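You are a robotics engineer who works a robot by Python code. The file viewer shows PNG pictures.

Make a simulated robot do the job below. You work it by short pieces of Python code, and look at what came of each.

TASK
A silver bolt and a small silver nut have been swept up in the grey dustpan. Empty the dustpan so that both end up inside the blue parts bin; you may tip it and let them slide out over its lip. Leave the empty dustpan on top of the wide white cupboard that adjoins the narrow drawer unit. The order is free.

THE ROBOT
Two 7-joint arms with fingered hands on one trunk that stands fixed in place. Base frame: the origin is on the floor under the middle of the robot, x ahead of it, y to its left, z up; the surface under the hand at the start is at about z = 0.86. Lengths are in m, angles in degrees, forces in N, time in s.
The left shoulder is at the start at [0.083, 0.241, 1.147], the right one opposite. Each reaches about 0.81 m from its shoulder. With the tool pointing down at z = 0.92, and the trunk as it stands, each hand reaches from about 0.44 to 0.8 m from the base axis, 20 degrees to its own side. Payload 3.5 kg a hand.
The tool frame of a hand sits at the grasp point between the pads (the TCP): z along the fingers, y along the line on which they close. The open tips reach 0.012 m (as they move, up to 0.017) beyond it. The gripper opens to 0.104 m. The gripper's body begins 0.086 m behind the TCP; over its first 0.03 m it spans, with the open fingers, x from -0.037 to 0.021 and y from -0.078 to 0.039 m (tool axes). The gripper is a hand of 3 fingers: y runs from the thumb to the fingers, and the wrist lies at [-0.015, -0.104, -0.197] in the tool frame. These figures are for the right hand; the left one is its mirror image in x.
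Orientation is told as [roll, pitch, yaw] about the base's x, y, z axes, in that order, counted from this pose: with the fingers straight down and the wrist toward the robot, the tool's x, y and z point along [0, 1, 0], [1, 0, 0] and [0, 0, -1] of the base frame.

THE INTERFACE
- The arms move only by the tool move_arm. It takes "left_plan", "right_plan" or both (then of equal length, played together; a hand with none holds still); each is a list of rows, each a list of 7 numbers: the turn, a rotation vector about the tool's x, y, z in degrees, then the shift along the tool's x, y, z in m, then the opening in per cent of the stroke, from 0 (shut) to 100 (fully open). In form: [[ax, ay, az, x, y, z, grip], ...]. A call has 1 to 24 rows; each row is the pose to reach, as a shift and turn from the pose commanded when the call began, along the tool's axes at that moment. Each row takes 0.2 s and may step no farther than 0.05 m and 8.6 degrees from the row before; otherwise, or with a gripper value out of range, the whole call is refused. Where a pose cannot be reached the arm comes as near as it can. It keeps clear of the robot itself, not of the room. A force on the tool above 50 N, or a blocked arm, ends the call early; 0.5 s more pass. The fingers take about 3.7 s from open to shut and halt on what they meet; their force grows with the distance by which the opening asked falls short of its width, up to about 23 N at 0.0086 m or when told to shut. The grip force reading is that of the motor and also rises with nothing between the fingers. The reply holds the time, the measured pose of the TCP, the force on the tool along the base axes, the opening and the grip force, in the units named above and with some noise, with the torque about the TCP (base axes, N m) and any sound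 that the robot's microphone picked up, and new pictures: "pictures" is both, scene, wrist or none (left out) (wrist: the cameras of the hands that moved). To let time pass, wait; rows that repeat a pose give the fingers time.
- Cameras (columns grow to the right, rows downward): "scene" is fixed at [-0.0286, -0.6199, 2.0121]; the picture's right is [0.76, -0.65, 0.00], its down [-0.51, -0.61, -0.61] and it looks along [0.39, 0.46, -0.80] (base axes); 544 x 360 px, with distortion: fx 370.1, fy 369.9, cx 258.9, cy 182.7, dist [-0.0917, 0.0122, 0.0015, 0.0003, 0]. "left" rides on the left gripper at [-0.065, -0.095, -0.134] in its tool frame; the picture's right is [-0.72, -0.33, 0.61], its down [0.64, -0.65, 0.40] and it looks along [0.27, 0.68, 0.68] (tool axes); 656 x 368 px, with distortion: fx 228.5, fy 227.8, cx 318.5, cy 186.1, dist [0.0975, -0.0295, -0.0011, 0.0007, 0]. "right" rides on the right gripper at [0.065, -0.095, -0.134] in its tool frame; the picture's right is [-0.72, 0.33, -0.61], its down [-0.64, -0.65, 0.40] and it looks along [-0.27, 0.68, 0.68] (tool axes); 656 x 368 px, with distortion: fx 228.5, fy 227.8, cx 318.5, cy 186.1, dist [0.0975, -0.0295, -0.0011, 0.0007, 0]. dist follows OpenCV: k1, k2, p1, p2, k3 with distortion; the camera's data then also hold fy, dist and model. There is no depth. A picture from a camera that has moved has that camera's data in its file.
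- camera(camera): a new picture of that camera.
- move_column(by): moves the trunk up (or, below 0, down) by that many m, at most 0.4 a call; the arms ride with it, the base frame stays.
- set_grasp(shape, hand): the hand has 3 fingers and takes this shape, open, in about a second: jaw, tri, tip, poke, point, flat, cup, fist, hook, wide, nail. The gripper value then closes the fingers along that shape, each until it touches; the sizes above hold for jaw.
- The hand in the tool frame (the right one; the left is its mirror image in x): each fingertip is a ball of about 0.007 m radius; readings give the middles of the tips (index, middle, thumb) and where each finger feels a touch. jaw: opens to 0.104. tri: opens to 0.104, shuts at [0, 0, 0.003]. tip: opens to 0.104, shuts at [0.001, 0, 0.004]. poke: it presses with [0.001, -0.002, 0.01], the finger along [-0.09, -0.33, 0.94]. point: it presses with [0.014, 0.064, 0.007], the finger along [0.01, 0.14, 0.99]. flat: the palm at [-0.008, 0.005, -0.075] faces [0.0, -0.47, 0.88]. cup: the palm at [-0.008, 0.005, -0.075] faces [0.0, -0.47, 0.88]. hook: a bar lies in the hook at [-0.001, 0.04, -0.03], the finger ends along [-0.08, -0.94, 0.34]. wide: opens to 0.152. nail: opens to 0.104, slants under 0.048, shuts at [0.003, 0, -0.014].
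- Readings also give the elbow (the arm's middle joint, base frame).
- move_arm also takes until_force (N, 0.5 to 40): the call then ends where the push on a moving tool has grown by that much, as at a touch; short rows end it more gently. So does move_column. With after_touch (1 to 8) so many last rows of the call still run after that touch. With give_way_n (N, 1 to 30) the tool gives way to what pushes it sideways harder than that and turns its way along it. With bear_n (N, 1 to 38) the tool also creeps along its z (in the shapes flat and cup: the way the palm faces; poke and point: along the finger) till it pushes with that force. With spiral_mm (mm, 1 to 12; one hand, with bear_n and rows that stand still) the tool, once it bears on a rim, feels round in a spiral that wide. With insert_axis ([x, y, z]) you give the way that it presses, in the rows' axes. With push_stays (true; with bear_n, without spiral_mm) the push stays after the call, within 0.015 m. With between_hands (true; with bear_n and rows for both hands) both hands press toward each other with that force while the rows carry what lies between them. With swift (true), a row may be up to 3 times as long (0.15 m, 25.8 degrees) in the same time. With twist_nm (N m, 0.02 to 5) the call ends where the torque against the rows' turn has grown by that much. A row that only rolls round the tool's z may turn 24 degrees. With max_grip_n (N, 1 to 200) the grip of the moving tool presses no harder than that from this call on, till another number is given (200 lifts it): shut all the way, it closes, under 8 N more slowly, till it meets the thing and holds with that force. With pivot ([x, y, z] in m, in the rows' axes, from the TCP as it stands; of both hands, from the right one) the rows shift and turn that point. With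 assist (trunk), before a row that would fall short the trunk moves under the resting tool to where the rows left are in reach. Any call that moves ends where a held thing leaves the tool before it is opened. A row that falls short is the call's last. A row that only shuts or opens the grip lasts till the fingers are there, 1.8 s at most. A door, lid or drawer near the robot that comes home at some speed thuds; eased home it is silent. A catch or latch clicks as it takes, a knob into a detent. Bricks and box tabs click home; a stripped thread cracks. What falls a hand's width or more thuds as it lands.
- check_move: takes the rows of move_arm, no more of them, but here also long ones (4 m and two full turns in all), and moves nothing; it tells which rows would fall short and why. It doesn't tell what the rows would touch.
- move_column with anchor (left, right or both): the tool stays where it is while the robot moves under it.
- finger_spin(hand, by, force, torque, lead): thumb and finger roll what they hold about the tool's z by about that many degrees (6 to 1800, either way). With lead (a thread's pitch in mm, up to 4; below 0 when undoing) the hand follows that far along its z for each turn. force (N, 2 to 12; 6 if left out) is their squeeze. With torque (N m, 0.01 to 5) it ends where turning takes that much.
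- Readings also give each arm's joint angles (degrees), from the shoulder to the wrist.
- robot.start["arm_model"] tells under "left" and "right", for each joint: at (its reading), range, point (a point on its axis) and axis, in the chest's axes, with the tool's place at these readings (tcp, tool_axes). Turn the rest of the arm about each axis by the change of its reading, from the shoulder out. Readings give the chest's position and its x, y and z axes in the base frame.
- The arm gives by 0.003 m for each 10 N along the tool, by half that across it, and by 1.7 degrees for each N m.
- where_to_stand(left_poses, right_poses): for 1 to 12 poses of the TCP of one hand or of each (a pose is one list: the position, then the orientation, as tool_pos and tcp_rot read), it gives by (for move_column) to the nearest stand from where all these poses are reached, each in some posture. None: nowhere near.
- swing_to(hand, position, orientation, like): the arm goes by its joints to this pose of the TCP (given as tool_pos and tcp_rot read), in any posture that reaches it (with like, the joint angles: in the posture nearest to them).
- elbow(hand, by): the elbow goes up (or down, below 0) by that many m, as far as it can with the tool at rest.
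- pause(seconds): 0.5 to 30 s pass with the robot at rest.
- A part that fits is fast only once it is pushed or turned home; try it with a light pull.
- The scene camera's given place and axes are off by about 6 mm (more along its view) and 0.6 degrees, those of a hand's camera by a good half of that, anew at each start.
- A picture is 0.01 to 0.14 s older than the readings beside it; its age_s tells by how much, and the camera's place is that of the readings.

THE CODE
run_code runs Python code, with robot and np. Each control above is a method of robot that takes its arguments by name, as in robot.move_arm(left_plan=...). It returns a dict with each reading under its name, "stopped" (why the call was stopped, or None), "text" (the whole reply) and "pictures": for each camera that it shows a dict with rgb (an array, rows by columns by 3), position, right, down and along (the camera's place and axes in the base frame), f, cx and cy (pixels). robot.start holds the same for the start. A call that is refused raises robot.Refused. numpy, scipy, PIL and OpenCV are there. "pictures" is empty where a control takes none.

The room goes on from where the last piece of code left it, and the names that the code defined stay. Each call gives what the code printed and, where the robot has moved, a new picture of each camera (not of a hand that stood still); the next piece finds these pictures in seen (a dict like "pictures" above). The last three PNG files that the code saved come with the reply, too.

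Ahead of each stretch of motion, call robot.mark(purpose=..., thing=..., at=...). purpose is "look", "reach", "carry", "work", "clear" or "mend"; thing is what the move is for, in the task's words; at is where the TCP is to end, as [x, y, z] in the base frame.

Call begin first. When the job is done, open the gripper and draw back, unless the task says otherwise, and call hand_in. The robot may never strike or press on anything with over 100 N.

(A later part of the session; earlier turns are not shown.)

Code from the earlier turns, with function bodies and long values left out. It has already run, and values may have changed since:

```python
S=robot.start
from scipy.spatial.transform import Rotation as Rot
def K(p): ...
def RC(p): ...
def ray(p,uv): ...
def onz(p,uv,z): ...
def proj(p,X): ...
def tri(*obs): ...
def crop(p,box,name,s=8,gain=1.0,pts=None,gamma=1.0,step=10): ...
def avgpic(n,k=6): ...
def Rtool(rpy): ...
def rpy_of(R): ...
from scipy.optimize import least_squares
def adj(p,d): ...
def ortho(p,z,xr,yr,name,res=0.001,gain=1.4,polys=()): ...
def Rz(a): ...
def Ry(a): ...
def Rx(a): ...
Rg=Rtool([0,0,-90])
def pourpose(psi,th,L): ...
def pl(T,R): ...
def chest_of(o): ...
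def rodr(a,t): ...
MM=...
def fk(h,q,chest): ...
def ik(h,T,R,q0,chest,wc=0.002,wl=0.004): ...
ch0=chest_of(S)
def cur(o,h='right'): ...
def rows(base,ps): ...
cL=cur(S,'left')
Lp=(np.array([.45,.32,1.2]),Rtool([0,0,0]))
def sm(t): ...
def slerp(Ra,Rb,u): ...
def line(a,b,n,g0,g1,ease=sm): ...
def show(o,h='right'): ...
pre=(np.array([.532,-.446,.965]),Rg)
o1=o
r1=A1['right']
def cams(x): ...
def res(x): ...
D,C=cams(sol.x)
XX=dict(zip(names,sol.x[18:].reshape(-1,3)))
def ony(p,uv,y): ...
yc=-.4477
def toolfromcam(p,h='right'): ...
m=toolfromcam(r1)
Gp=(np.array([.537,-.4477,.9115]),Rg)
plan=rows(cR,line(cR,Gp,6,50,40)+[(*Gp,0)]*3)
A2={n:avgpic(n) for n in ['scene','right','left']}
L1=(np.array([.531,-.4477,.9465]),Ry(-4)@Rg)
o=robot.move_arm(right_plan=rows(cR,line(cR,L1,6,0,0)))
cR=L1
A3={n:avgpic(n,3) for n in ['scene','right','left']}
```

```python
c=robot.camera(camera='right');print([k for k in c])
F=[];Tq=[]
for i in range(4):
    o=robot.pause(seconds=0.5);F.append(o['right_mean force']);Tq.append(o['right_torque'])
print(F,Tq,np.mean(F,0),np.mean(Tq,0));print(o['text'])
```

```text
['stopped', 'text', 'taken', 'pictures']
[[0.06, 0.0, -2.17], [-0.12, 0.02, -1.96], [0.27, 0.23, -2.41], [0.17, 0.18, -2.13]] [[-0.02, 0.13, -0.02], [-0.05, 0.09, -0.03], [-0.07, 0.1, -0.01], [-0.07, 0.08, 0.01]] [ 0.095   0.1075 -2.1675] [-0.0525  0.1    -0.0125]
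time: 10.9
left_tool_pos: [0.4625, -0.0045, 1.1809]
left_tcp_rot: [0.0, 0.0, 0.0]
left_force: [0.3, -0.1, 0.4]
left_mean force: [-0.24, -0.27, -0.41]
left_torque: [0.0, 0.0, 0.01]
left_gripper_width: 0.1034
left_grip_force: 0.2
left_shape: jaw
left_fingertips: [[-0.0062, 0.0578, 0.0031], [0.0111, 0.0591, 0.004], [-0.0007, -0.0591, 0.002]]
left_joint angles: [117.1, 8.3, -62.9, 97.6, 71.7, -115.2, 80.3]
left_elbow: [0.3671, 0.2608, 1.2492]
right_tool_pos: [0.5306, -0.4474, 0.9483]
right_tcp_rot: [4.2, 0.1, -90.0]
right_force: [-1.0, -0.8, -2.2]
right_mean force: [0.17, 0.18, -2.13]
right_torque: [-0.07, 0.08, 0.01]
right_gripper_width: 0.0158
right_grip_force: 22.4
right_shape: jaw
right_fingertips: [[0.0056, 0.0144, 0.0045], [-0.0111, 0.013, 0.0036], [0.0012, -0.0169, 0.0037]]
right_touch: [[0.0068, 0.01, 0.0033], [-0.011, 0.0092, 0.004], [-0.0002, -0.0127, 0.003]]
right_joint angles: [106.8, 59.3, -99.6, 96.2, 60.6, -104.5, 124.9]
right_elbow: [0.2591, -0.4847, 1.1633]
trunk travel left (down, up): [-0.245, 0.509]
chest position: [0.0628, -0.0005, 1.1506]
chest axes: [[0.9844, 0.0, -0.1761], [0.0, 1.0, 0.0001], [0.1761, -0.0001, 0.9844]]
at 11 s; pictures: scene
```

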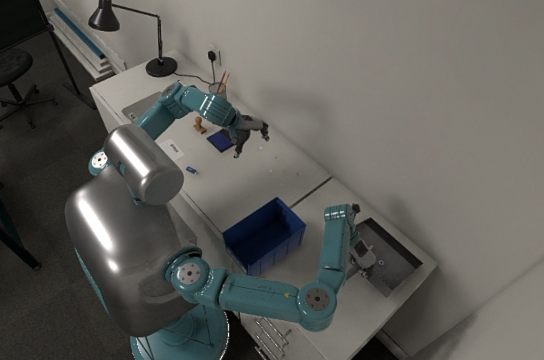

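```python
# camera in tool frame, thumb / palm outline
T0_,Rt0_=cur(S,'right');rt=dict(C['r']);rt['position']=Rt0_.T@(C['r']['position']-T0_);rt['right'],rt['down'],rt['along']=(Rt0_.T@RC(C['r'])).T
for uv in [(340,225),(350,205),(365,188),(385,175),(405,169),(426,167),(400,170),(380,160),(380,145)]:
    o_,d_=ray(rt,uv);print(uv,[(o_+d_*(x-o_[0])/d_[0]).round(3).tolist() for x in(0.02,0.01,0)])
piv=np.array([0,0,.0035])
Pc=cR[0]+cR[1]@piv
def hp(P,psi,ph):
    R=Rz(psi)@Ry(ph)@Rg;return np.array(P)-R@piv,R
lipv=np.array([.233,0,-.044])
def pp(psi,th,L,rel=61): return hp(np.array(L)-Rz(psi)@Ry(th)@lipv,psi,th-rel)
seq={'a':hp(Pc,0,-35),'b':hp(Pc,0,-66),'up':hp([.52,-.45,1.06],0,-66),'mid':hp([.46,-.45,1.065],45,-66),'p0':pp(89,-3,[.38,-.2,1.03]),'p25':pp(89,25,[.38,-.2,1.005]),'p45':pp(89,45,[.38,-.2,1.005]),
'ov':pp(110,30,[.38,.05,1.02]),'ov2':pp(135,20,[.375,.177,1.0]),'dn':pp(135,16,[.375,.177,.866]),'pl':pp(135,0,[.375,.177,.866],45)}
q=np.array(o['right_joint angles'])
for k,v in seq.items():
    q,e=ik('right',*v,q,ch0);p=fk('right',q,ch0)[2];print(k,v[0].round(3),q.round(0),round(e,4),'elbow',p[3].round(2),'wrist',p[5].round(2))
print(robot.check_move(right_plan=rows(cR,[(*v,0) for v in seq.values()]),left_plan=rows(cL,[(*cL,100)]*7+[(*Lp,100)]*4))['text'])
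```

```text
(340, 225) [[0.02, -0.04, -0.065], [0.01, -0.027, -0.05], [0.0, -0.013, -0.035]]
(350, 205) [[0.02, -0.029, -0.068], [0.01, -0.014, -0.053], [0.0, 0.002, -0.039]]
(365, 188) [[0.02, -0.022, -0.075], [0.01, -0.005, -0.062], [0.0, 0.013, -0.049]]
(385, 175) [[0.02, -0.02, -0.086], [0.01, -0.002, -0.075], [0.0, 0.015, -0.064]]
(405, 169) [[0.02, -0.023, -0.095], [0.01, -0.006, -0.087], [0.0, 0.011, -0.078]]
(426, 167) [[0.02, -0.028, -0.103], [0.01, -0.012, -0.097], [0.0, 0.003, -0.091]]
(400, 170) [[0.02, -0.022, -0.093], [0.01, -0.005, -0.084], [0.0, 0.012, -0.075]]
(380, 160) [[0.02, -0.005, -0.08], [0.01, 0.016, -0.068], [0.0, 0.038, -0.057]]
(380, 145) [[0.02, 0.011, -0.077], [0.01, 0.036, -0.065], [0.0, 0.061, -0.052]]
a [ 0.529 -0.448  0.946] [ 91.  74. -90. 120.  35. -93. 150.] 0.0001 elbow [ 0.19 -0.52  1.13] wrist [ 0.4  -0.34  1.1 ]
b [ 0.528 -0.448  0.944] [  8.  55. -10. 127. -13. -80. 149.] 0.0001 elbow [ 0.1  -0.49  0.97] wrist [ 0.34 -0.34  1.01]
up [ 0.517 -0.45   1.061] [ 20.  49.   5. 136.   0. -95. 125.] 0.0001 elbow [ 0.15 -0.47  0.96] wrist [ 0.33 -0.35  1.13]
mid [ 0.458 -0.452  1.066] [  6.  37.  52. 125.  68. -75.  62.] 0.0001 elbow [ 0.09 -0.44  0.92] wrist [ 0.25 -0.51  1.13]
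p0 [ 0.376 -0.438  1.063] [ -1.  53.  53.  99. 116. -91.  23.] 0.0001 elbow [ 0.07 -0.5   0.98] wrist [ 0.27 -0.62  1.14]
p25 [ 0.377 -0.395  1.146] [ -7.  75.  63. 113. 111. -90.  35.] 0.0 elbow [ 0.08 -0.54  1.09] wrist [ 0.27 -0.52  1.3 ]
p45 [ 0.378 -0.335  1.204] [  1.  97.  59. 118. 110. -90.  46.] 0.0 elbow [ 0.11 -0.54  1.21] wrist [ 0.27 -0.4   1.39]
ov [ 0.442 -0.121  1.178] [-29. 123.  67. 116. 121. -51.  47.] 0.0 elbow [ 0.21 -0.48  1.29] wrist [ 0.38 -0.26  1.34]
ov2 [0.521 0.031 1.124] [-66. 147.  89.  89. 130. -47.  18.] 0.0266 elbow [ 0.34 -0.38  1.21] wrist [ 0.52 -0.17  1.25]
dn [0.527 0.025 0.975] [-66. 147.  63.  94. 155. -26. -11.] 0.0368 elbow [ 0.35 -0.38  1.2 ] wrist [ 0.52 -0.18  1.11]
pl [0.542 0.01  0.912] [-66. 147.  55.  94. 164. -20. -22.] 0.0563 elbow [ 0.35 -0.39  1.19] wrist [ 0.51 -0.2   1.07]
right hand would fall short: row 7, 8, 9, 10, 11 (row 7: joint 2, 7 at its end (1 is at the shoulder); short by 0.032 m and 8.0 degrees; another posture of the arm reaches the last pose; with assist the robot looks for a place from which the rows are in reach)
left fingertips at the last pose, as now bent (base frame): [[0.508, 0.315, 1.197], [0.509, 0.332, 1.196], [0.391, 0.321, 1.198]]
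right fingertips at the last pose, as now bent (base frame): [[0.545, 0.026, 0.916], [0.553, 0.017, 0.904], [0.526, 0.001, 0.913]]
at 11 s; pictures: scene
```

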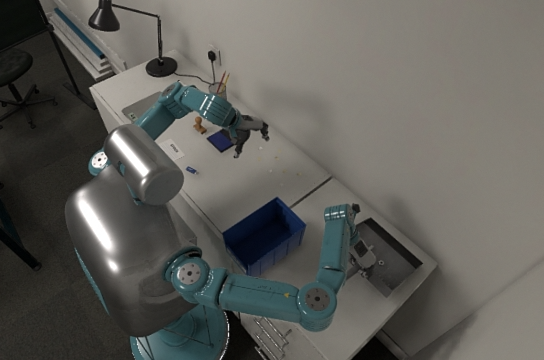

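```python
def ik_sw(h,T,R,sw,q0,chest):
    sh=chest[0]+chest[1]@MM[h]['pt'][1];W=T+R@np.array([-.015,-.104,-.197]);u=(W-sh)/np.linalg.norm(W-sh)
    dn=np.array([0,0,-1.])+u*u[2];dn/=np.linalg.norm(dn);out=np.cross(dn,u)
    e=np.cos(np.radians(sw))*dn+np.sin(np.radians(sw))*out;nrm=np.cross(u,e)
    def f(q):
        t,Rr,p=fk(h,q,chest);v=p[3]-sh
        return np.r_[t-T,0.2*Rot.from_matrix(Rr@R.T).as_rotvec(),.1*np.arctan2(v@nrm,v@e)]
    so=least_squares(f,q0,max_nfev=80);return so.x,np.linalg.norm(so.fun)
for k,v in seq.items():
    print(k)
    for sw in [30,50,70,85,100,115]:
        q,e=ik_sw('right',*v,sw,np.array([70,55,-50,110,40,-70,80.]),ch0);print('   ',sw,q.round(0),round(e,3),fk('right',q,ch0)[2][3].round(2))
```

```text
a
    30 [  30.   32.    1.  120.   -6. -108.   95.] 0.0 [ 0.2  -0.4   0.92]
    50 [  33.   49.  -12.  120.    9. -108.  114.] 0.0 [ 0.19 -0.46  0.97]
    70 [  44.   64.  -32.  120.   23. -103.  132.] 0.0 [ 0.18 -0.51  1.04]
    85 [ 70.  73. -65. 120.  32. -97. 144.] 0.0 [ 0.19 -0.52  1.1 ]
    100 [ 113.   73. -115.  120.   39.  -89.  155.] 0.0 [ 0.2  -0.52  1.16]
    115 [ 139.   64. -147.  120.   45.  -80.  165.] 0.0 [ 0.21 -0.51  1.22]
b
    30 [  7.  27.   8. 127. -19. -72. 118.] 0.0 [ 0.1  -0.38  0.88]
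    50 [  6.  44.  -2. 127. -16. -77. 137.] 0.0 [ 0.1  -0.45  0.93]
    70 [ 10.  61. -15. 127. -11. -82. 155.] 0.0 [ 0.11 -0.5   0.99]
    85 [ 24.  73. -35. 127.  -7. -84. 169.] 0.0 [ 0.13 -0.52  1.05]
    100 [ 73.  79. -90. 127.  -3. -85. 183.] 0.0 [ 0.16 -0.53  1.11]
    115 [ 121.   73. -145.  127.    2.  -85.  196.] 0.0 [ 0.19 -0.52  1.16]
up
    30 [ 23.  34.  11. 136.  -6. -94. 109.] 0.0 [ 0.16 -0.42  0.91]
    50 [ 20.  52.   4. 136.   2. -95. 128.] 0.0 [ 0.14 -0.48  0.97]
    70 [-160.  110.  175.  136.    9.  -93.  147.] 0.0 [ 0.13 -0.52  1.05]
    85 [ 37.  83. -28. 136.  14. -90. 161.] 0.0 [ 0.13 -0.54  1.11]
    100 [-21.  98.  23. 136.  18. -86. 175.] 0.0 [ 0.13 -0.54  1.18]
    115 [ -8. 111.   4. 136.  21. -82. 189.] 0.0 [ 0.15 -0.52  1.24]
mid
    30 [  2.  40.  52. 125.  69. -71.  64.] 0.0 [ 0.07 -0.45  0.93]
    50 [-17.  50.  55. 125.  74. -54.  70.] 0.0 [ 0.02 -0.49  0.98]
    70 [ 137.  121. -115.  125.   78.  -36.   76.] 0.0 [-0.02 -0.51  1.06]
    85 [ 112.  117. -100.  125.   79.  -23.   82.] 0.0 [-0.03 -0.52  1.12]
    100 [ 84. 117. -83. 125.  74.  -9.  94.] 0.0 [-0.02 -0.52  1.18]
    115 [ 58. 120. -68. 125. 117.   5.  56.] 0.0 [-0.01 -0.51  1.24]
p0
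    30 [  7.  49.  53.  99. 111. -97.  25.] 0.0 [ 0.09 -0.48  0.97]
    50 [-13.  58.  56.  99. 123. -83.  18.] 0.0 [ 0.04 -0.51  1.01]
    70 [-40.  65.  66.  99. 138. -71.   8.] 0.0 [ 0.01 -0.53  1.07]
    85 [ 113.  111. -100.   99.  151.  -65.   -3.] 0.0 [ 0.   -0.53  1.12]
    100 [ 83. 111. -81.  99. -14.  60. 165.] 0.0 [ 0.01 -0.53  1.18]
    115 [ 55. 114. -66.  99. 183. -59. -28.] 0.0 [ 0.02 -0.53  1.23]
p25
    30 [  28.   66.   41.  113.  102. -105.   39.] 0.0 [ 0.14 -0.52  1.05]
    50 [-12.  76.  67. 113. 112. -88.  34.] 0.0 [ 0.08 -0.54  1.1 ]
    70 [102. 105. -61. 113. 123. -73.  26.] 0.0 [ 0.03 -0.54  1.16]
    85 [ 73. 113. -43. 113. 134. -63.  18.] 0.0 [ 0.   -0.53  1.21]
    100 [ 57. 122. -37. 113. 148. -55.   6.] 0.0 [-0.01 -0.5   1.26]
    115 [ 45. 132. -36. 113. 165. -49.  -9.] 0.0 [-0.01 -0.48  1.32]
p45
    30 [  84.   64.   -6.  118.   96. -120.   53.] 0.0 [ 0.22 -0.51  1.14]
    50 [ 104.   80.  -37.  118.  104. -102.   50.] 0.0 [ 0.15 -0.53  1.17]
    70 [ 204.   79. -147.  118.  113.  -85.   44.] 0.0 [ 0.09 -0.53  1.22]
    85 [ 39. 113.   9. 118. 121. -73.  38.] 0.0 [ 0.05 -0.52  1.27]
    100 [ 41. 125.  -1. 118. 131. -63.  30.] 0.0 [ 0.02 -0.49  1.31]
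    115 [ 40. 138.  -8. 118. 144. -54.  18.] 0.0 [-0.   -0.45  1.35]
ov
    30 [  81.   28.  -17.  116.   82. -110.   59.] 0.0 [ 0.35 -0.38  1.09]
    50 [ 90.  43. -33. 116.  92. -93.  60.] 0.0 [ 0.31 -0.44  1.13]
    70 [107.  55. -58. 116. 102. -75.  58.] 0.0 [ 0.27 -0.47  1.19]
    85 [129.  58. -85. 116. 110. -63.  54.] 0.0 [ 0.24 -0.48  1.24]
    100 [ 151.   57. -113.  116.  121.  -51.   47.] 0.0 [ 0.21 -0.48  1.29]
    115 [ 168.   50. -135.  116.  137.  -41.   36.] 0.0 [ 0.18 -0.46  1.33]
ov2
    30 [ 81.   6. -29.  78.  80. -93.  26.] 0.0 [ 0.38 -0.26  1.07]
    50 [ 89.  16. -46.  78.  95. -80.  26.] 0.0 [ 0.38 -0.3   1.11]
    70 [ 99.  23. -66.  78. 111. -68.  23.] 0.0 [ 0.37 -0.33  1.15]
    85 [109.  25. -81.  78. 125. -59.  18.] 0.0 [ 0.36 -0.34  1.19]
    100 [119.  25. -98.  78. 141. -52.  10.] 0.0 [ 0.35 -0.34  1.23]
    115 [ 128.   23. -114.   78.  160.  -47.   -1.] 0.0 [ 0.34 -0.33  1.27]
dn
    30 [ 63.  10. -31.  79.  78. -83.  13.] 0.0 [ 0.34 -0.28  0.99]
    50 [ 71.  19. -49.  79.  93. -70.  14.] 0.0 [ 0.35 -0.32  1.02]
    70 [ 82.  25. -69.  79. 110. -57.  11.] 0.0 [ 0.36 -0.35  1.07]
    85 [ 92.  27. -85.  79. 125. -48.   5.] 0.0 [ 0.36 -0.35  1.11]
    100 [ 102.   27. -102.   79.  143.  -41.   -4.] 0.0 [ 0.37 -0.35  1.15]
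    115 [ 112.   24. -118.   79.  165.  -37.  -18.] 0.0 [ 0.37 -0.34  1.19]
pl
    30 [ 59.  10. -31.  71.  79. -80.   2.] 0.0 [ 0.33 -0.28  0.97]
    50 [ 67.  18. -50.  71.  95. -68.   3.] 0.0 [ 0.34 -0.31  1.  ]
    70 [ 77.  24. -70.  71. 112. -56.  -0.] 0.0 [ 0.35 -0.34  1.04]
    85 [ 86.  26. -86.  71. 128. -48.  -6.] 0.0 [ 0.36 -0.35  1.08]
    100 [  95.   25. -103.   71.  146.  -42.  -15.] 0.0 [ 0.37 -0.34  1.12]
    115 [ 104.   22. -119.   71.  168.  -39.  -28.] 0.0 [ 0.37 -0.33  1.15]
at 11 s; pictures: none, as the robot has not moved
```

```python
def mkseq(psi,dz=0,rel=61,xm=.5):
    z=np.array([0,0,-dz])
    sq=[hp(Pc,0,-35),hp(Pc,0,9-rel),hp([.525,-.45,1.0],3,-rel-4),hp([.52,-.45,1.06],15,-rel-4),hp([xm,-.45,1.07],psi/2,-rel-4),pp(psi,-3,[.38,-.195,1.03],rel),pp(psi,12,[.38,-.195,1.01],rel),pp(psi,25,[.38,-.195,1.005],rel),pp(psi,35,[.38,-.195,1.005],rel),pp(psi,45,[.38,-.195,1.005],rel),
    pp((psi+135)/2,32,[.38,.0,1.02],rel),pp(135,20,[.375,.177,1.0],rel),pp(135,16,[.375,.177,.866],rel),pp(135,0,[.375,.177,.866],45)]
    return [(T+(z if i>1 else 0),R) for i,(T,R) in enumerate(sq)]
for psi,dz in [(89,0),(100,0),(108,0),(89,.1),(100,.1),(108,.1),(100,.15)]:
    sq=mkseq(psi,dz)
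    t=robot.check_move(right_plan=rows(cR,[(*v,0) for v in sq]),left_plan=rows(cL,[(*cL,100)]*9+[(*Lp,100)]*5))['text'];print(psi,dz,t.split('\n')[0])
```

```text
89 0 right hand would fall short: row 10, 11, 12, 13, 14 (row 10: joint 2, 7 at its end (1 is at the shoulder); short by 0.032 m and 8.0 degrees; another posture of the arm reaches the last pose; with assist the robot looks for a place from which the rows are in reach)
100 0 right hand would fall short: row 12, 13, 14 (row 12: joint 2, 7 at its end (1 is at the shoulder); short by 0.114 m and 12.0 degrees; another posture of the arm reaches the last pose; with assist the robot looks for a place from which the rows are in reach)
108 0 right hand would fall short: row 12, 13, 14 (row 12: joint 2, 7 at its end (1 is at the shoulder); short by 0.112 m and 11.0 degrees; another posture of the arm reaches the last pose; with assist the robot looks for a place from which the rows are in reach)
89 0.1 right hand would fall short: row 6, 12, 13, 14 (row 6: joint 1 at its end (1 is at the shoulder); short by 0.118 m and 45.0 degrees; another posture of the arm reaches the last pose; with assist the robot looks for a place from which the rows are in reach)
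100 0.1 every row is in reach
108 0.1 right hand would fall short: row 5 (row 5: joint 1 at its end (1 is at the shoulder); short by 0.003 m and 7.0 degrees; another posture of the arm reaches the last pose; with assist the robot looks for a place from which the rows are in reach)
100 0.15 right hand would fall short: row 8, 9, 10, 11, 12, 13, 14 (row 8: joint 1, 7 at its end (1 is at the shoulder); short by 0.018 m and 4.0 degrees; another posture of the arm reaches the last pose; with assist the robot looks for a place from which the rows are in reach)
at 11 s; pictures: scene
```

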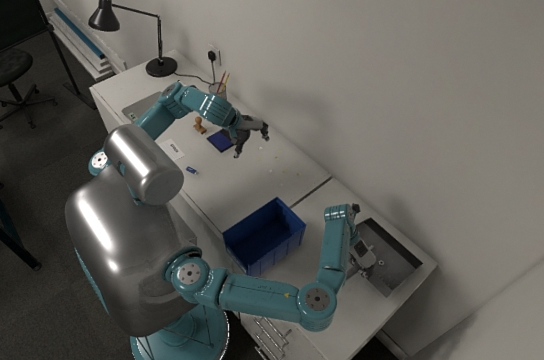

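```python
def fkJ(q,chest,h='right'):
    m=MM[h];R=np.eye(3);t=np.zeros(3);pts=[];axs=[]
    for a,p,q0,qq in zip(m['ax'],m['pt'],m['at'],q):
        pts.append(R@p+t);axs.append(R@a);Rj=rodr(a,np.radians(qq-q0));t=t+R@(p-Rj@p);R=R@Rj
    cp,c=chest;T=cp+c@(R@m['tcp']+t);pts=cp+np.array(pts)@c.T;axs=np.array(axs)@c.T
    return T,c@R@m['ta'],pts,np.r_[np.cross(axs,T-pts).T,axs.T]
def track(q,path,chest,sub=1):
    q=np.array(q,float);out=[]
    for T,R in path:
        for it in range(4):
            t,Rr,p,J=fkJ(q,chest);e=np.r_[T-t,Rot.from_matrix(R@Rr.T).as_rotvec()]
            q=q+np.degrees(J.T@np.linalg.solve(J@J.T+1e-6*np.eye(6),e))
        out.append((q.copy(),p[3].copy(),p[5].copy()))
    return out
def dense(ws,n=12): return [x[:2] for a,b in zip(ws[:-1],ws[1:]) for x in line(a,b,n,0,0,lambda t:t)]
tr=track(S['right_joint angles'],dense([cur(S),pre],30),ch0);print(tr[-1][0].round(1),o1['right_joint angles'])
tr=track(o1['right_joint angles'],dense([pre,Gp,L1]),ch0);print(tr[11][0].round(1),tr[-1][0].round(1),o['right_joint angles'])
for psi,dz in [(89,0),(100,0),(100,.1)]:
    tr=track(o['right_joint angles'],dense([cR]+mkseq(psi,dz)),ch0);print(psi,dz)
    for x in tr[11::12]: print('  ',x[0].round(0),x[1].round(2))
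```

```text
[ 106.6   56.6  -96.3   91.7   62.  -109.3  119.6] [108.2, 56.4, -99.1, 91.3, 63.0, -108.0, 120.2]
[ 102.8   55.4 -101.    89.6   60.9 -102.1  123. ] [ 106.4   59.1  -99.4   95.9   60.5 -104.6  124.8] [106.8, 59.3, -99.6, 96.2, 60.6, -104.5, 124.9]
89 0
   [ 101.   74. -101.  120.   37.  -91.  152.] [ 0.19 -0.52  1.14]
   [  95.   78. -105.  127.   17.  -86.  170.] [ 0.17 -0.53  1.13]
   [  96.   86. -104.  133.    6.  -81.  175.] [ 0.13 -0.54  1.14]
   [103.  97. -96. 135.  18. -63. 156.] [ 0.07 -0.54  1.14]
   [ 84. 109. -79. 120.  66. -15. 102.] [ 0.02 -0.54  1.17]
   [110. 111. -98. 100. 153. -63.  -3.] [ 0.   -0.53  1.13]
   [107. 111. -80. 108. 136. -65.  12.] [ 0.   -0.53  1.14]
   [107. 105. -64. 114. 122. -74.  28.] [ 0.03 -0.54  1.15]
   [109.  95. -54. 117. 113. -85.  40.] [ 0.08 -0.54  1.16]
   [115.  81. -49. 119. 105. -99.  50.] [ 0.14 -0.54  1.18]
   [105.  58. -55. 112. 106. -80.  48.] [ 0.26 -0.48  1.18]
   [ 97.  21. -61.  78. 107. -71.  24.] [ 0.37 -0.33  1.14]
   [ 79.  24. -64.  79. 105. -60.  12.] [ 0.35 -0.34  1.06]
   [ 73.  23. -63.  71. 106. -60.   1.] [ 0.35 -0.33  1.03]
100 0
   [ 101.   74. -101.  120.   37.  -91.  152.] [ 0.19 -0.52  1.14]
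   [  95.   78. -105.  127.   17.  -86.  170.] [ 0.17 -0.53  1.13]
   [  96.   86. -104.  133.    6.  -81.  175.] [ 0.13 -0.54  1.14]
   [103.  97. -96. 135.  18. -63. 156.] [ 0.07 -0.54  1.14]
   [ 74. 109. -72. 116. 109. -10.  59.] [ 0.02 -0.54  1.19]
   [ 110.   95. -101.   84.  158.  -73.  -11.] [ 0.08 -0.54  1.14]
   [115.  97. -89.  93. 138. -73.   4.] [ 0.08 -0.54  1.15]
   [121.  93. -80. 102. 124. -79.  17.] [ 0.09 -0.54  1.16]
   [125.  88. -75. 107. 116. -85.  27.] [ 0.12 -0.54  1.17]
   [131.  80. -72. 111. 110. -92.  35.] [ 0.15 -0.53  1.2 ]
   [120.  58. -75. 106. 115. -71.  37.] [ 0.25 -0.48  1.22]
   [106.  25. -76.  78. 121. -62.  20.] [ 0.37 -0.34  1.18]
   [ 88.  27. -79.  79. 119. -52.   8.] [ 0.36 -0.35  1.09]
   [ 82.  25. -78.  71. 120. -52.  -3.] [ 0.36 -0.34  1.06]
100 0.1
   [ 101.   74. -101.  120.   37.  -91.  152.] [ 0.19 -0.52  1.14]
   [  95.   78. -105.  127.   17.  -86.  170.] [ 0.17 -0.53  1.13]
   [  84.   78. -112.  124.   -8.  -80.  191.] [ 0.17 -0.53  1.11]
   [  91.   92. -107.  130.   -6.  -61.  177.] [ 0.1  -0.54  1.14]
   [  99.  104. -110.  112.  -19.    1.  175.] [ 0.04 -0.54  1.14]
   [ 114.   91. -126.   79.  -10.   67.  149.] [ 0.1  -0.54  1.13]
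   [ 120.   99. -111.   95.  -39.   63.  169.] [ 0.07 -0.54  1.13]
   [123. 100. -99. 108. -57.  65. 187.] [ 0.06 -0.54  1.13]
   [125.  97. -92. 117. -68.  70. 200.] [ 0.07 -0.54  1.14]
   [129.  91. -87. 125. -76.  77. 213.] [ 0.1  -0.54  1.16]
   [119.  65. -92. 116. -70.  54. 213.] [ 0.23 -0.5   1.2 ]
   [101.  27. -88.  83. -57.  49. 192.] [ 0.36 -0.35  1.15]
   [ 82.  24. -87.  72. -55.  44. 173.] [ 0.36 -0.34  1.06]
   [ 74.  20. -84.  57. -52.  48. 160.] [ 0.35 -0.32  1.02]
at 11 s; pictures: none, as the robot has not moved
```

```python
robot.mark(purpose='mend',thing='grey dustpan',at=[.528,-.448,.945])
Ta=hp(Pc,0,-36)
o=robot.move_arm(right_plan=rows(cR,line(cR,Ta,9,0,0)));show(o);cR=Ta
A4={n:avgpic(n,2) for n in ['scene','right','left']}
crop(A4['right'],(0,0,656,368),'a.png',3,1.3,step=20)
crop(A4['scene'],(280,190,440,320),'b.png',8,1.4)
```

```text
None {'time': 13.2, 'right_tool_pos': [0.5301, -0.4482, 0.9473], 'right_tcp_rot': [35.9, 0.0, -89.9], 'right_force': [-0.3, 0.2, -2.2], 'right_torque': [-0.01, 0.14, 0.02], 'right_gripper_width': 0.0153, 'right_grip_force': 23.6, 'right_shape': 'jaw', 'right_fingertips': [[0.0056, 0.0144, 0.0045], [-0.0111, 0.013, 0.0036], [0.0001, -0.0175, 0.0034]], 'right_touch': [[0.0059, 0.0098, 0.0041], [-0.0104, 0.0102, 0.0039], [0.0004, -0.0119, 0.0032]], 'right_joint angles': [103.5, 74.4, -103.6, 120.7, 36.4, -90.4, 152.9], 'right_elbow': [0.1922, -0.5252, 1.1457], "right joints allow a turn about the tool's z of": [30.0, -360.0], 'chest position': [0.0638, 0.0002, 1.1499]}
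at 13 s; pictures: scene, right, a.png, b.png
```

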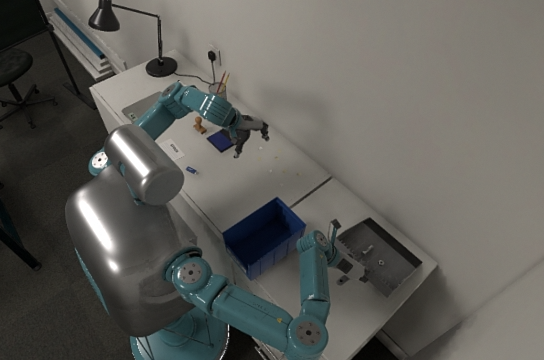

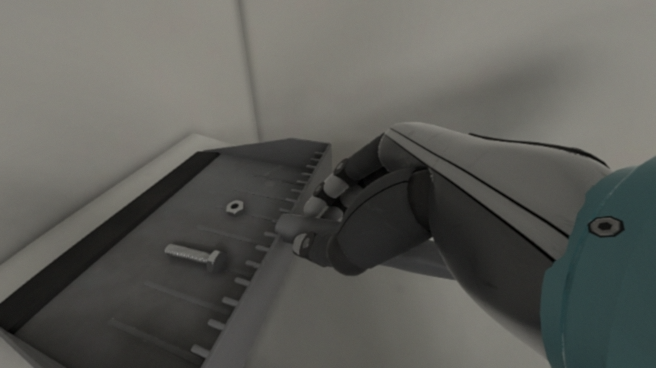

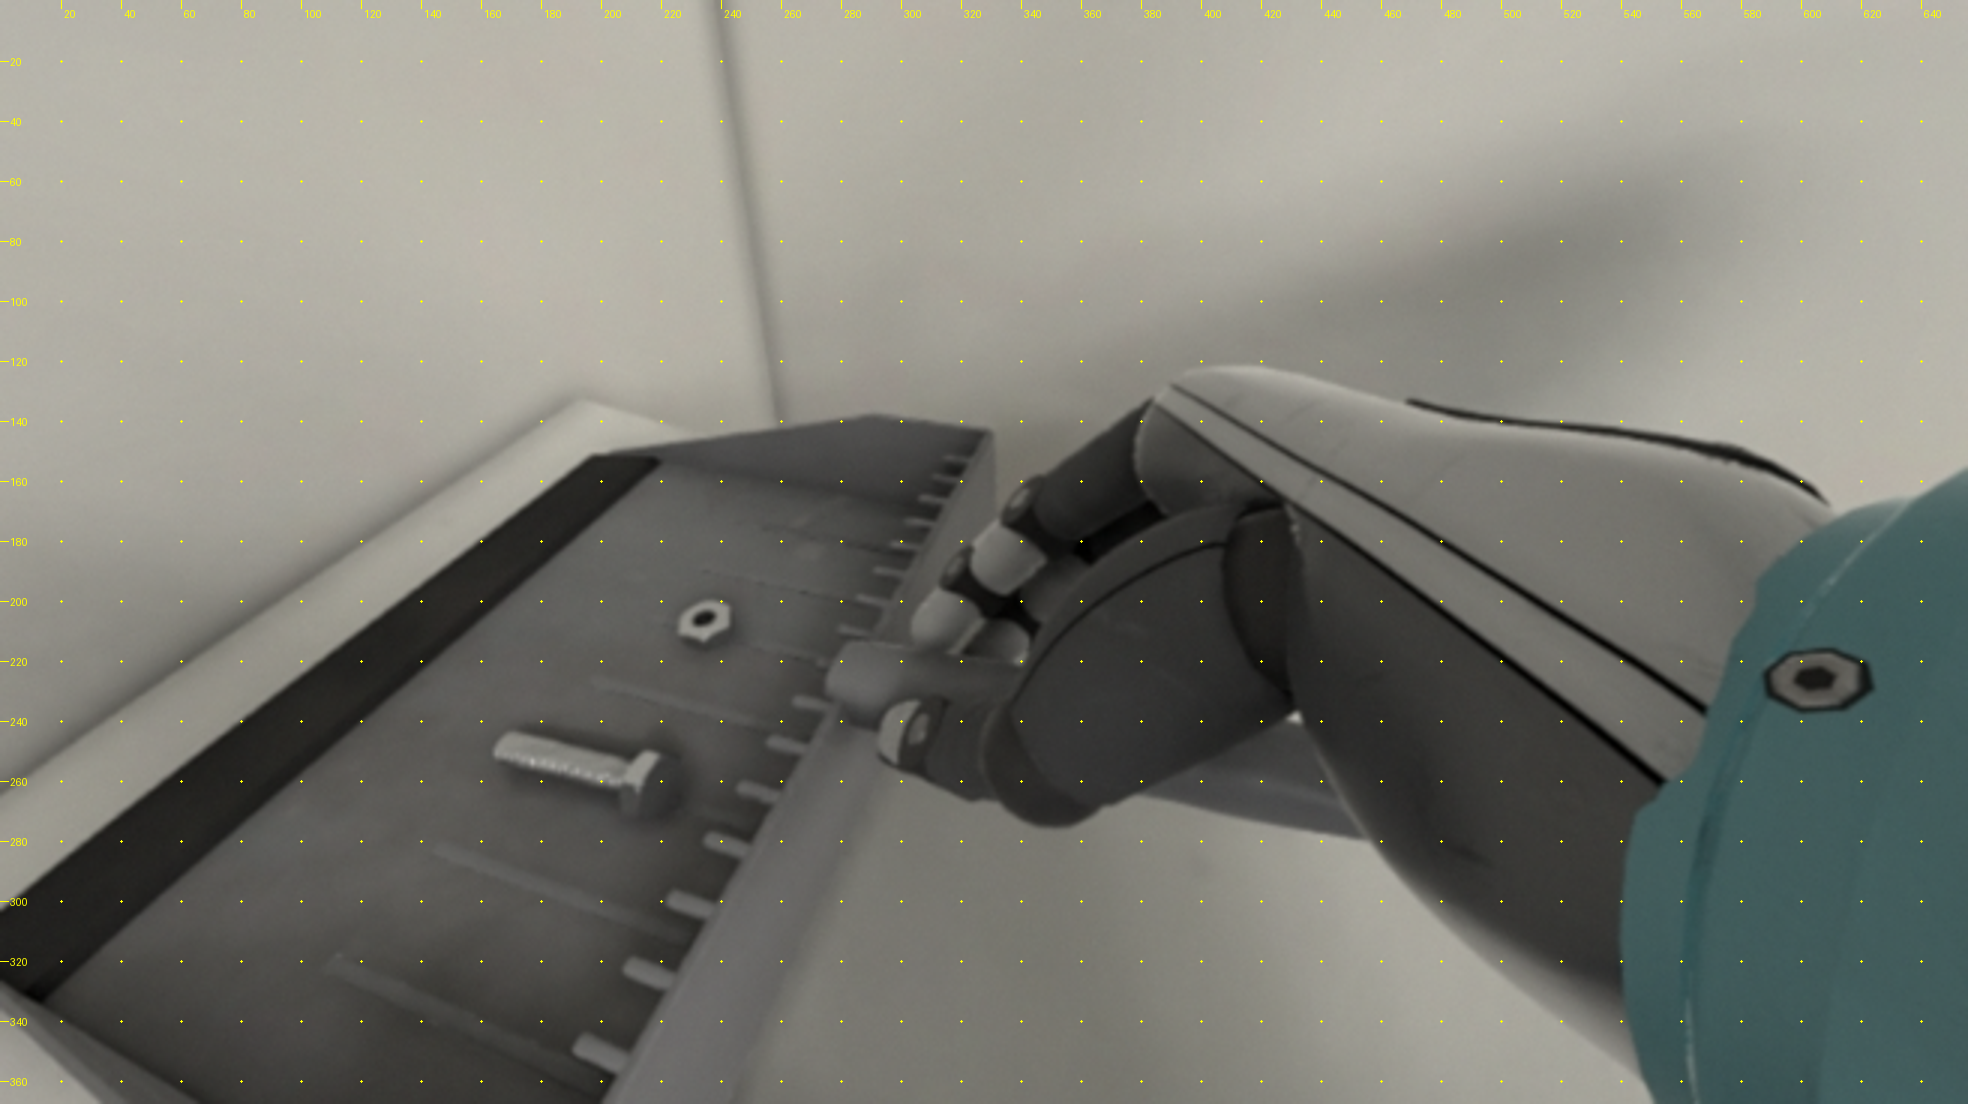

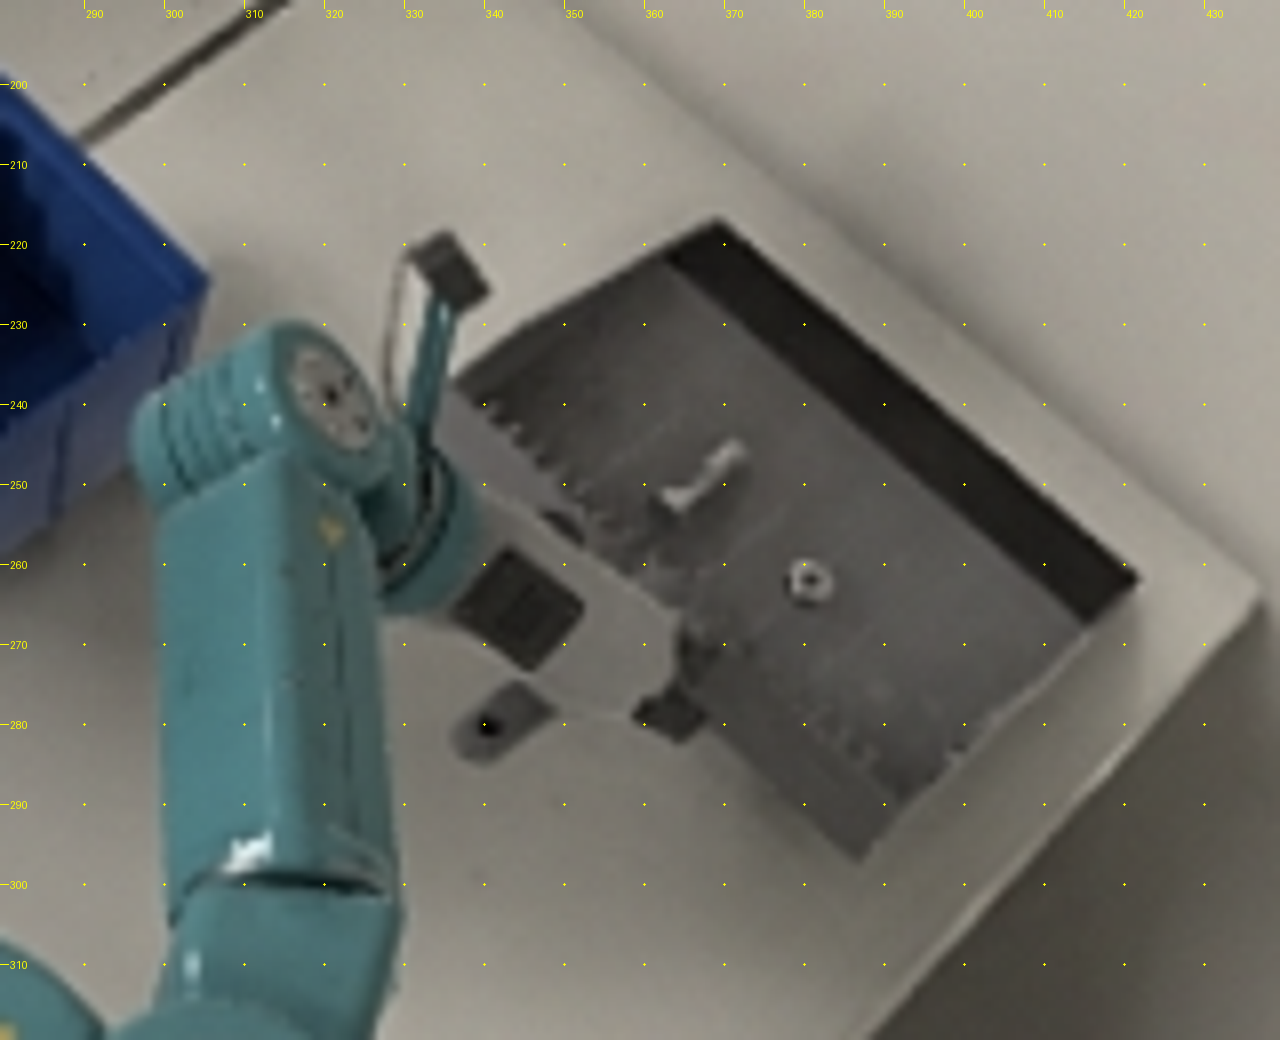

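```python
G0=np.array([.537,-.4477,.9095])
PM={k:XX[k]-G0 for k in['lipL','lipR','backTopL','backTopR','backBotL','nut','hole']}
PM['backBotR']=np.array([.5575,-.5675,.8654])-G0
PM['kinkR']=onz(C['r1'],(273,119.5),.9116)-G0
PM['stripR']=ony(C['r1'],(170,64.5),-.5655)[0]-G0
print(PM['kinkR'],PM['stripR'])
def fitpan(A,ob,x0):
    cs={n[0]:adj(A[n],D[n[0]]) for n in A}
    def f(x):
        R=Rot.from_euler('xyz',x[3:],degrees=True).as_matrix()
        return np.concatenate([proj(cs[c],x[:3]+R@PM[k])[0]-uv for c,k,uv in ob])
    so=least_squares(f,x0,x_scale=[.001]*3+[.3]*3);print('pan',so.x[:3].round(4),so.x[3:].round(1),'rms',np.sqrt(np.mean(so.fun**2)).round(2))
    P,R=so.x[:3],Rot.from_euler('xyz',so.x[3:],degrees=True).as_matrix()
    print('lips',(P+R@PM['lipL']).round(4),(P+R@PM['lipR']).round(4))
    return P,R
def inpan(A,pan,o):
    T,Rt=toolfromcam(A['right']);P,R=pan
    print('tips in pan',[(R.T@(T+Rt@np.array(t)-P)).round(4).tolist() for t in o['right_fingertips']],'rel',Rot.from_matrix(R.T@Rt@Rg.T).as_euler('yxz',degrees=True).round(1))
    return Rt.T@(P-T),Rt.T@R
pan=fitpan(A4,[('r','lipR',(197.5,151)),('r','backTopR',(330,143.3)),('r','nut',(234.7,205.7)),('r','kinkR',(290,137.5)),('r','stripR',(220.5,153)),('s','lipL',(369,216.3)),('s','lipR',(422.3,261.7)),('s','nut',(380.6,262)),('s','backBotR',(387,297.5)),('s','hole',(340.6,280.3))],[.53,-.448,.945,0,9,0])
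inpan(A4,pan,o)
crop(A4['right'],(260,170,380,280),'a.png',9,1.5)
```

```text
[ 0.07133901 -0.1205239   0.0021    ] [ 0.18698962 -0.1178     -0.0383845 ]
pan [ 0.5302 -0.4459  0.9433] [ 0.4  8.8 -0.4] rms 0.42
lips [ 0.7549 -0.3275  0.8647] [ 0.7519 -0.5669  0.8632]
tips in pan [[0.0069, -0.0189, 0.0038], [-0.0057, -0.0177, -0.0073], [0.0018, 0.0129, 0.0005]] rel [-44.7  -0.4   0.6]
at 13 s; pictures: a.png
```

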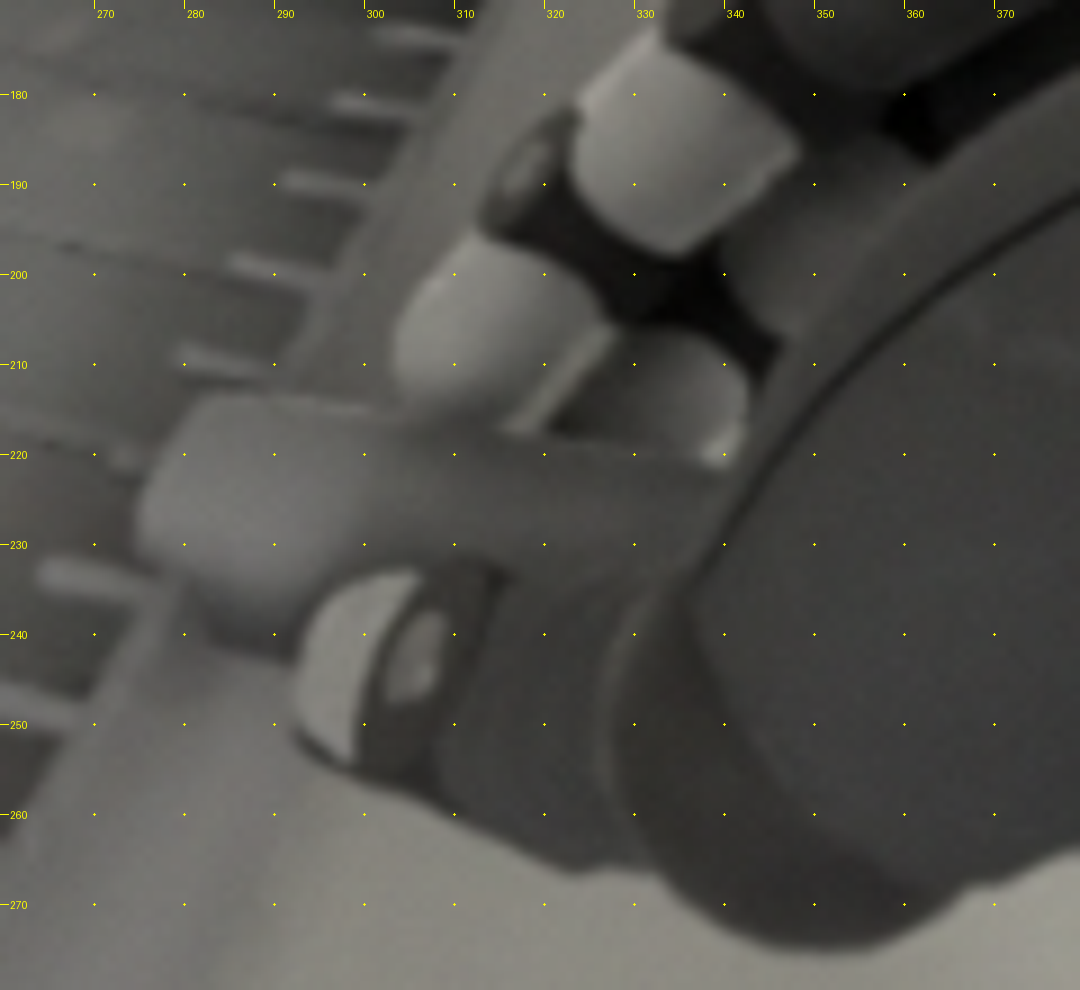

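```python
n=10;path=[]
for i in range(1,n+1):
    u=sm(i/n);path.append(hp(Pc+np.array([-.018,0,.004])*u*u,9*u**2.5,-36-27*u))
tr=track(o['right_joint angles'],path,ch0)
for x in tr[1::2]: print(x[0].round(0),x[1].round(2))
plan=rows(cR,[(*v,0) for v in path]);t=robot.check_move(right_plan=plan)['text'];print(t)
if t.startswith('every'):
    o=robot.move_arm(right_plan=plan);show(o);cR=path[-1]
    A5={n:avgpic(n,2) for n in ['scene','right','left']}
    crop(A5['right'],(0,0,656,368),'a.png',3,1.3,step=20)
    crop(A5['scene'],(280,190,440,320),'b.png',8,1.4)
    crop(A5['left'],(440,0,656,140),'c.png',6,1.5)
```

```text
[ 102.   75. -104.  122.   33.  -89.  156.] [ 0.19 -0.53  1.14]
[ 100.   78. -106.  125.   25.  -87.  162.] [ 0.17 -0.53  1.14]
[  97.   82. -108.  129.   14.  -82.  170.] [ 0.15 -0.54  1.13]
[  94.   86. -110.  131.    2.  -75.  176.] [ 0.13 -0.54  1.13]
[  93.   88. -111.  131.   -3.  -72.  179.] [ 0.12 -0.54  1.13]
every row is in reach
right fingertips at the last pose, as now bent (base frame): [[0.518, -0.461, 0.954], [0.511, -0.462, 0.938], [0.51, -0.431, 0.949]]
None {'time': 17.7, 'right_tool_pos': [0.5096, -0.4489, 0.9505], 'right_tcp_rot': [63.3, 0.0, -80.8], 'right_force': [-0.6, 0.1, -1.3], 'right_torque': [-0.15, 0.02, -0.04], 'right_gripper_width': 0.0146, 'right_grip_force': 23.0, 'right_shape': 'jaw', 'right_fingertips': [[0.0049, 0.0098, 0.003], [-0.0104, 0.0141, 0.0044], [-0.0002, -0.0166, 0.0024]], 'right_touch': [[0.0009, 0.0106, 0.0096], [-0.011, 0.0107, 0.0042], [-0.0014, -0.0108, 0.0024]], 'right_joint angles': [-5.0, 49.7, 9.6, 131.3, -3.6, -68.4, 132.5], 'right_elbow': [0.0606, -0.4746, 0.9575], "right joints allow a turn about the tool's z of": [90.0, -70.0], 'chest position': [0.0623, 0.0005, 1.1504]}
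at 18 s; pictures: scene, right, a.png, b.png, c.png
```

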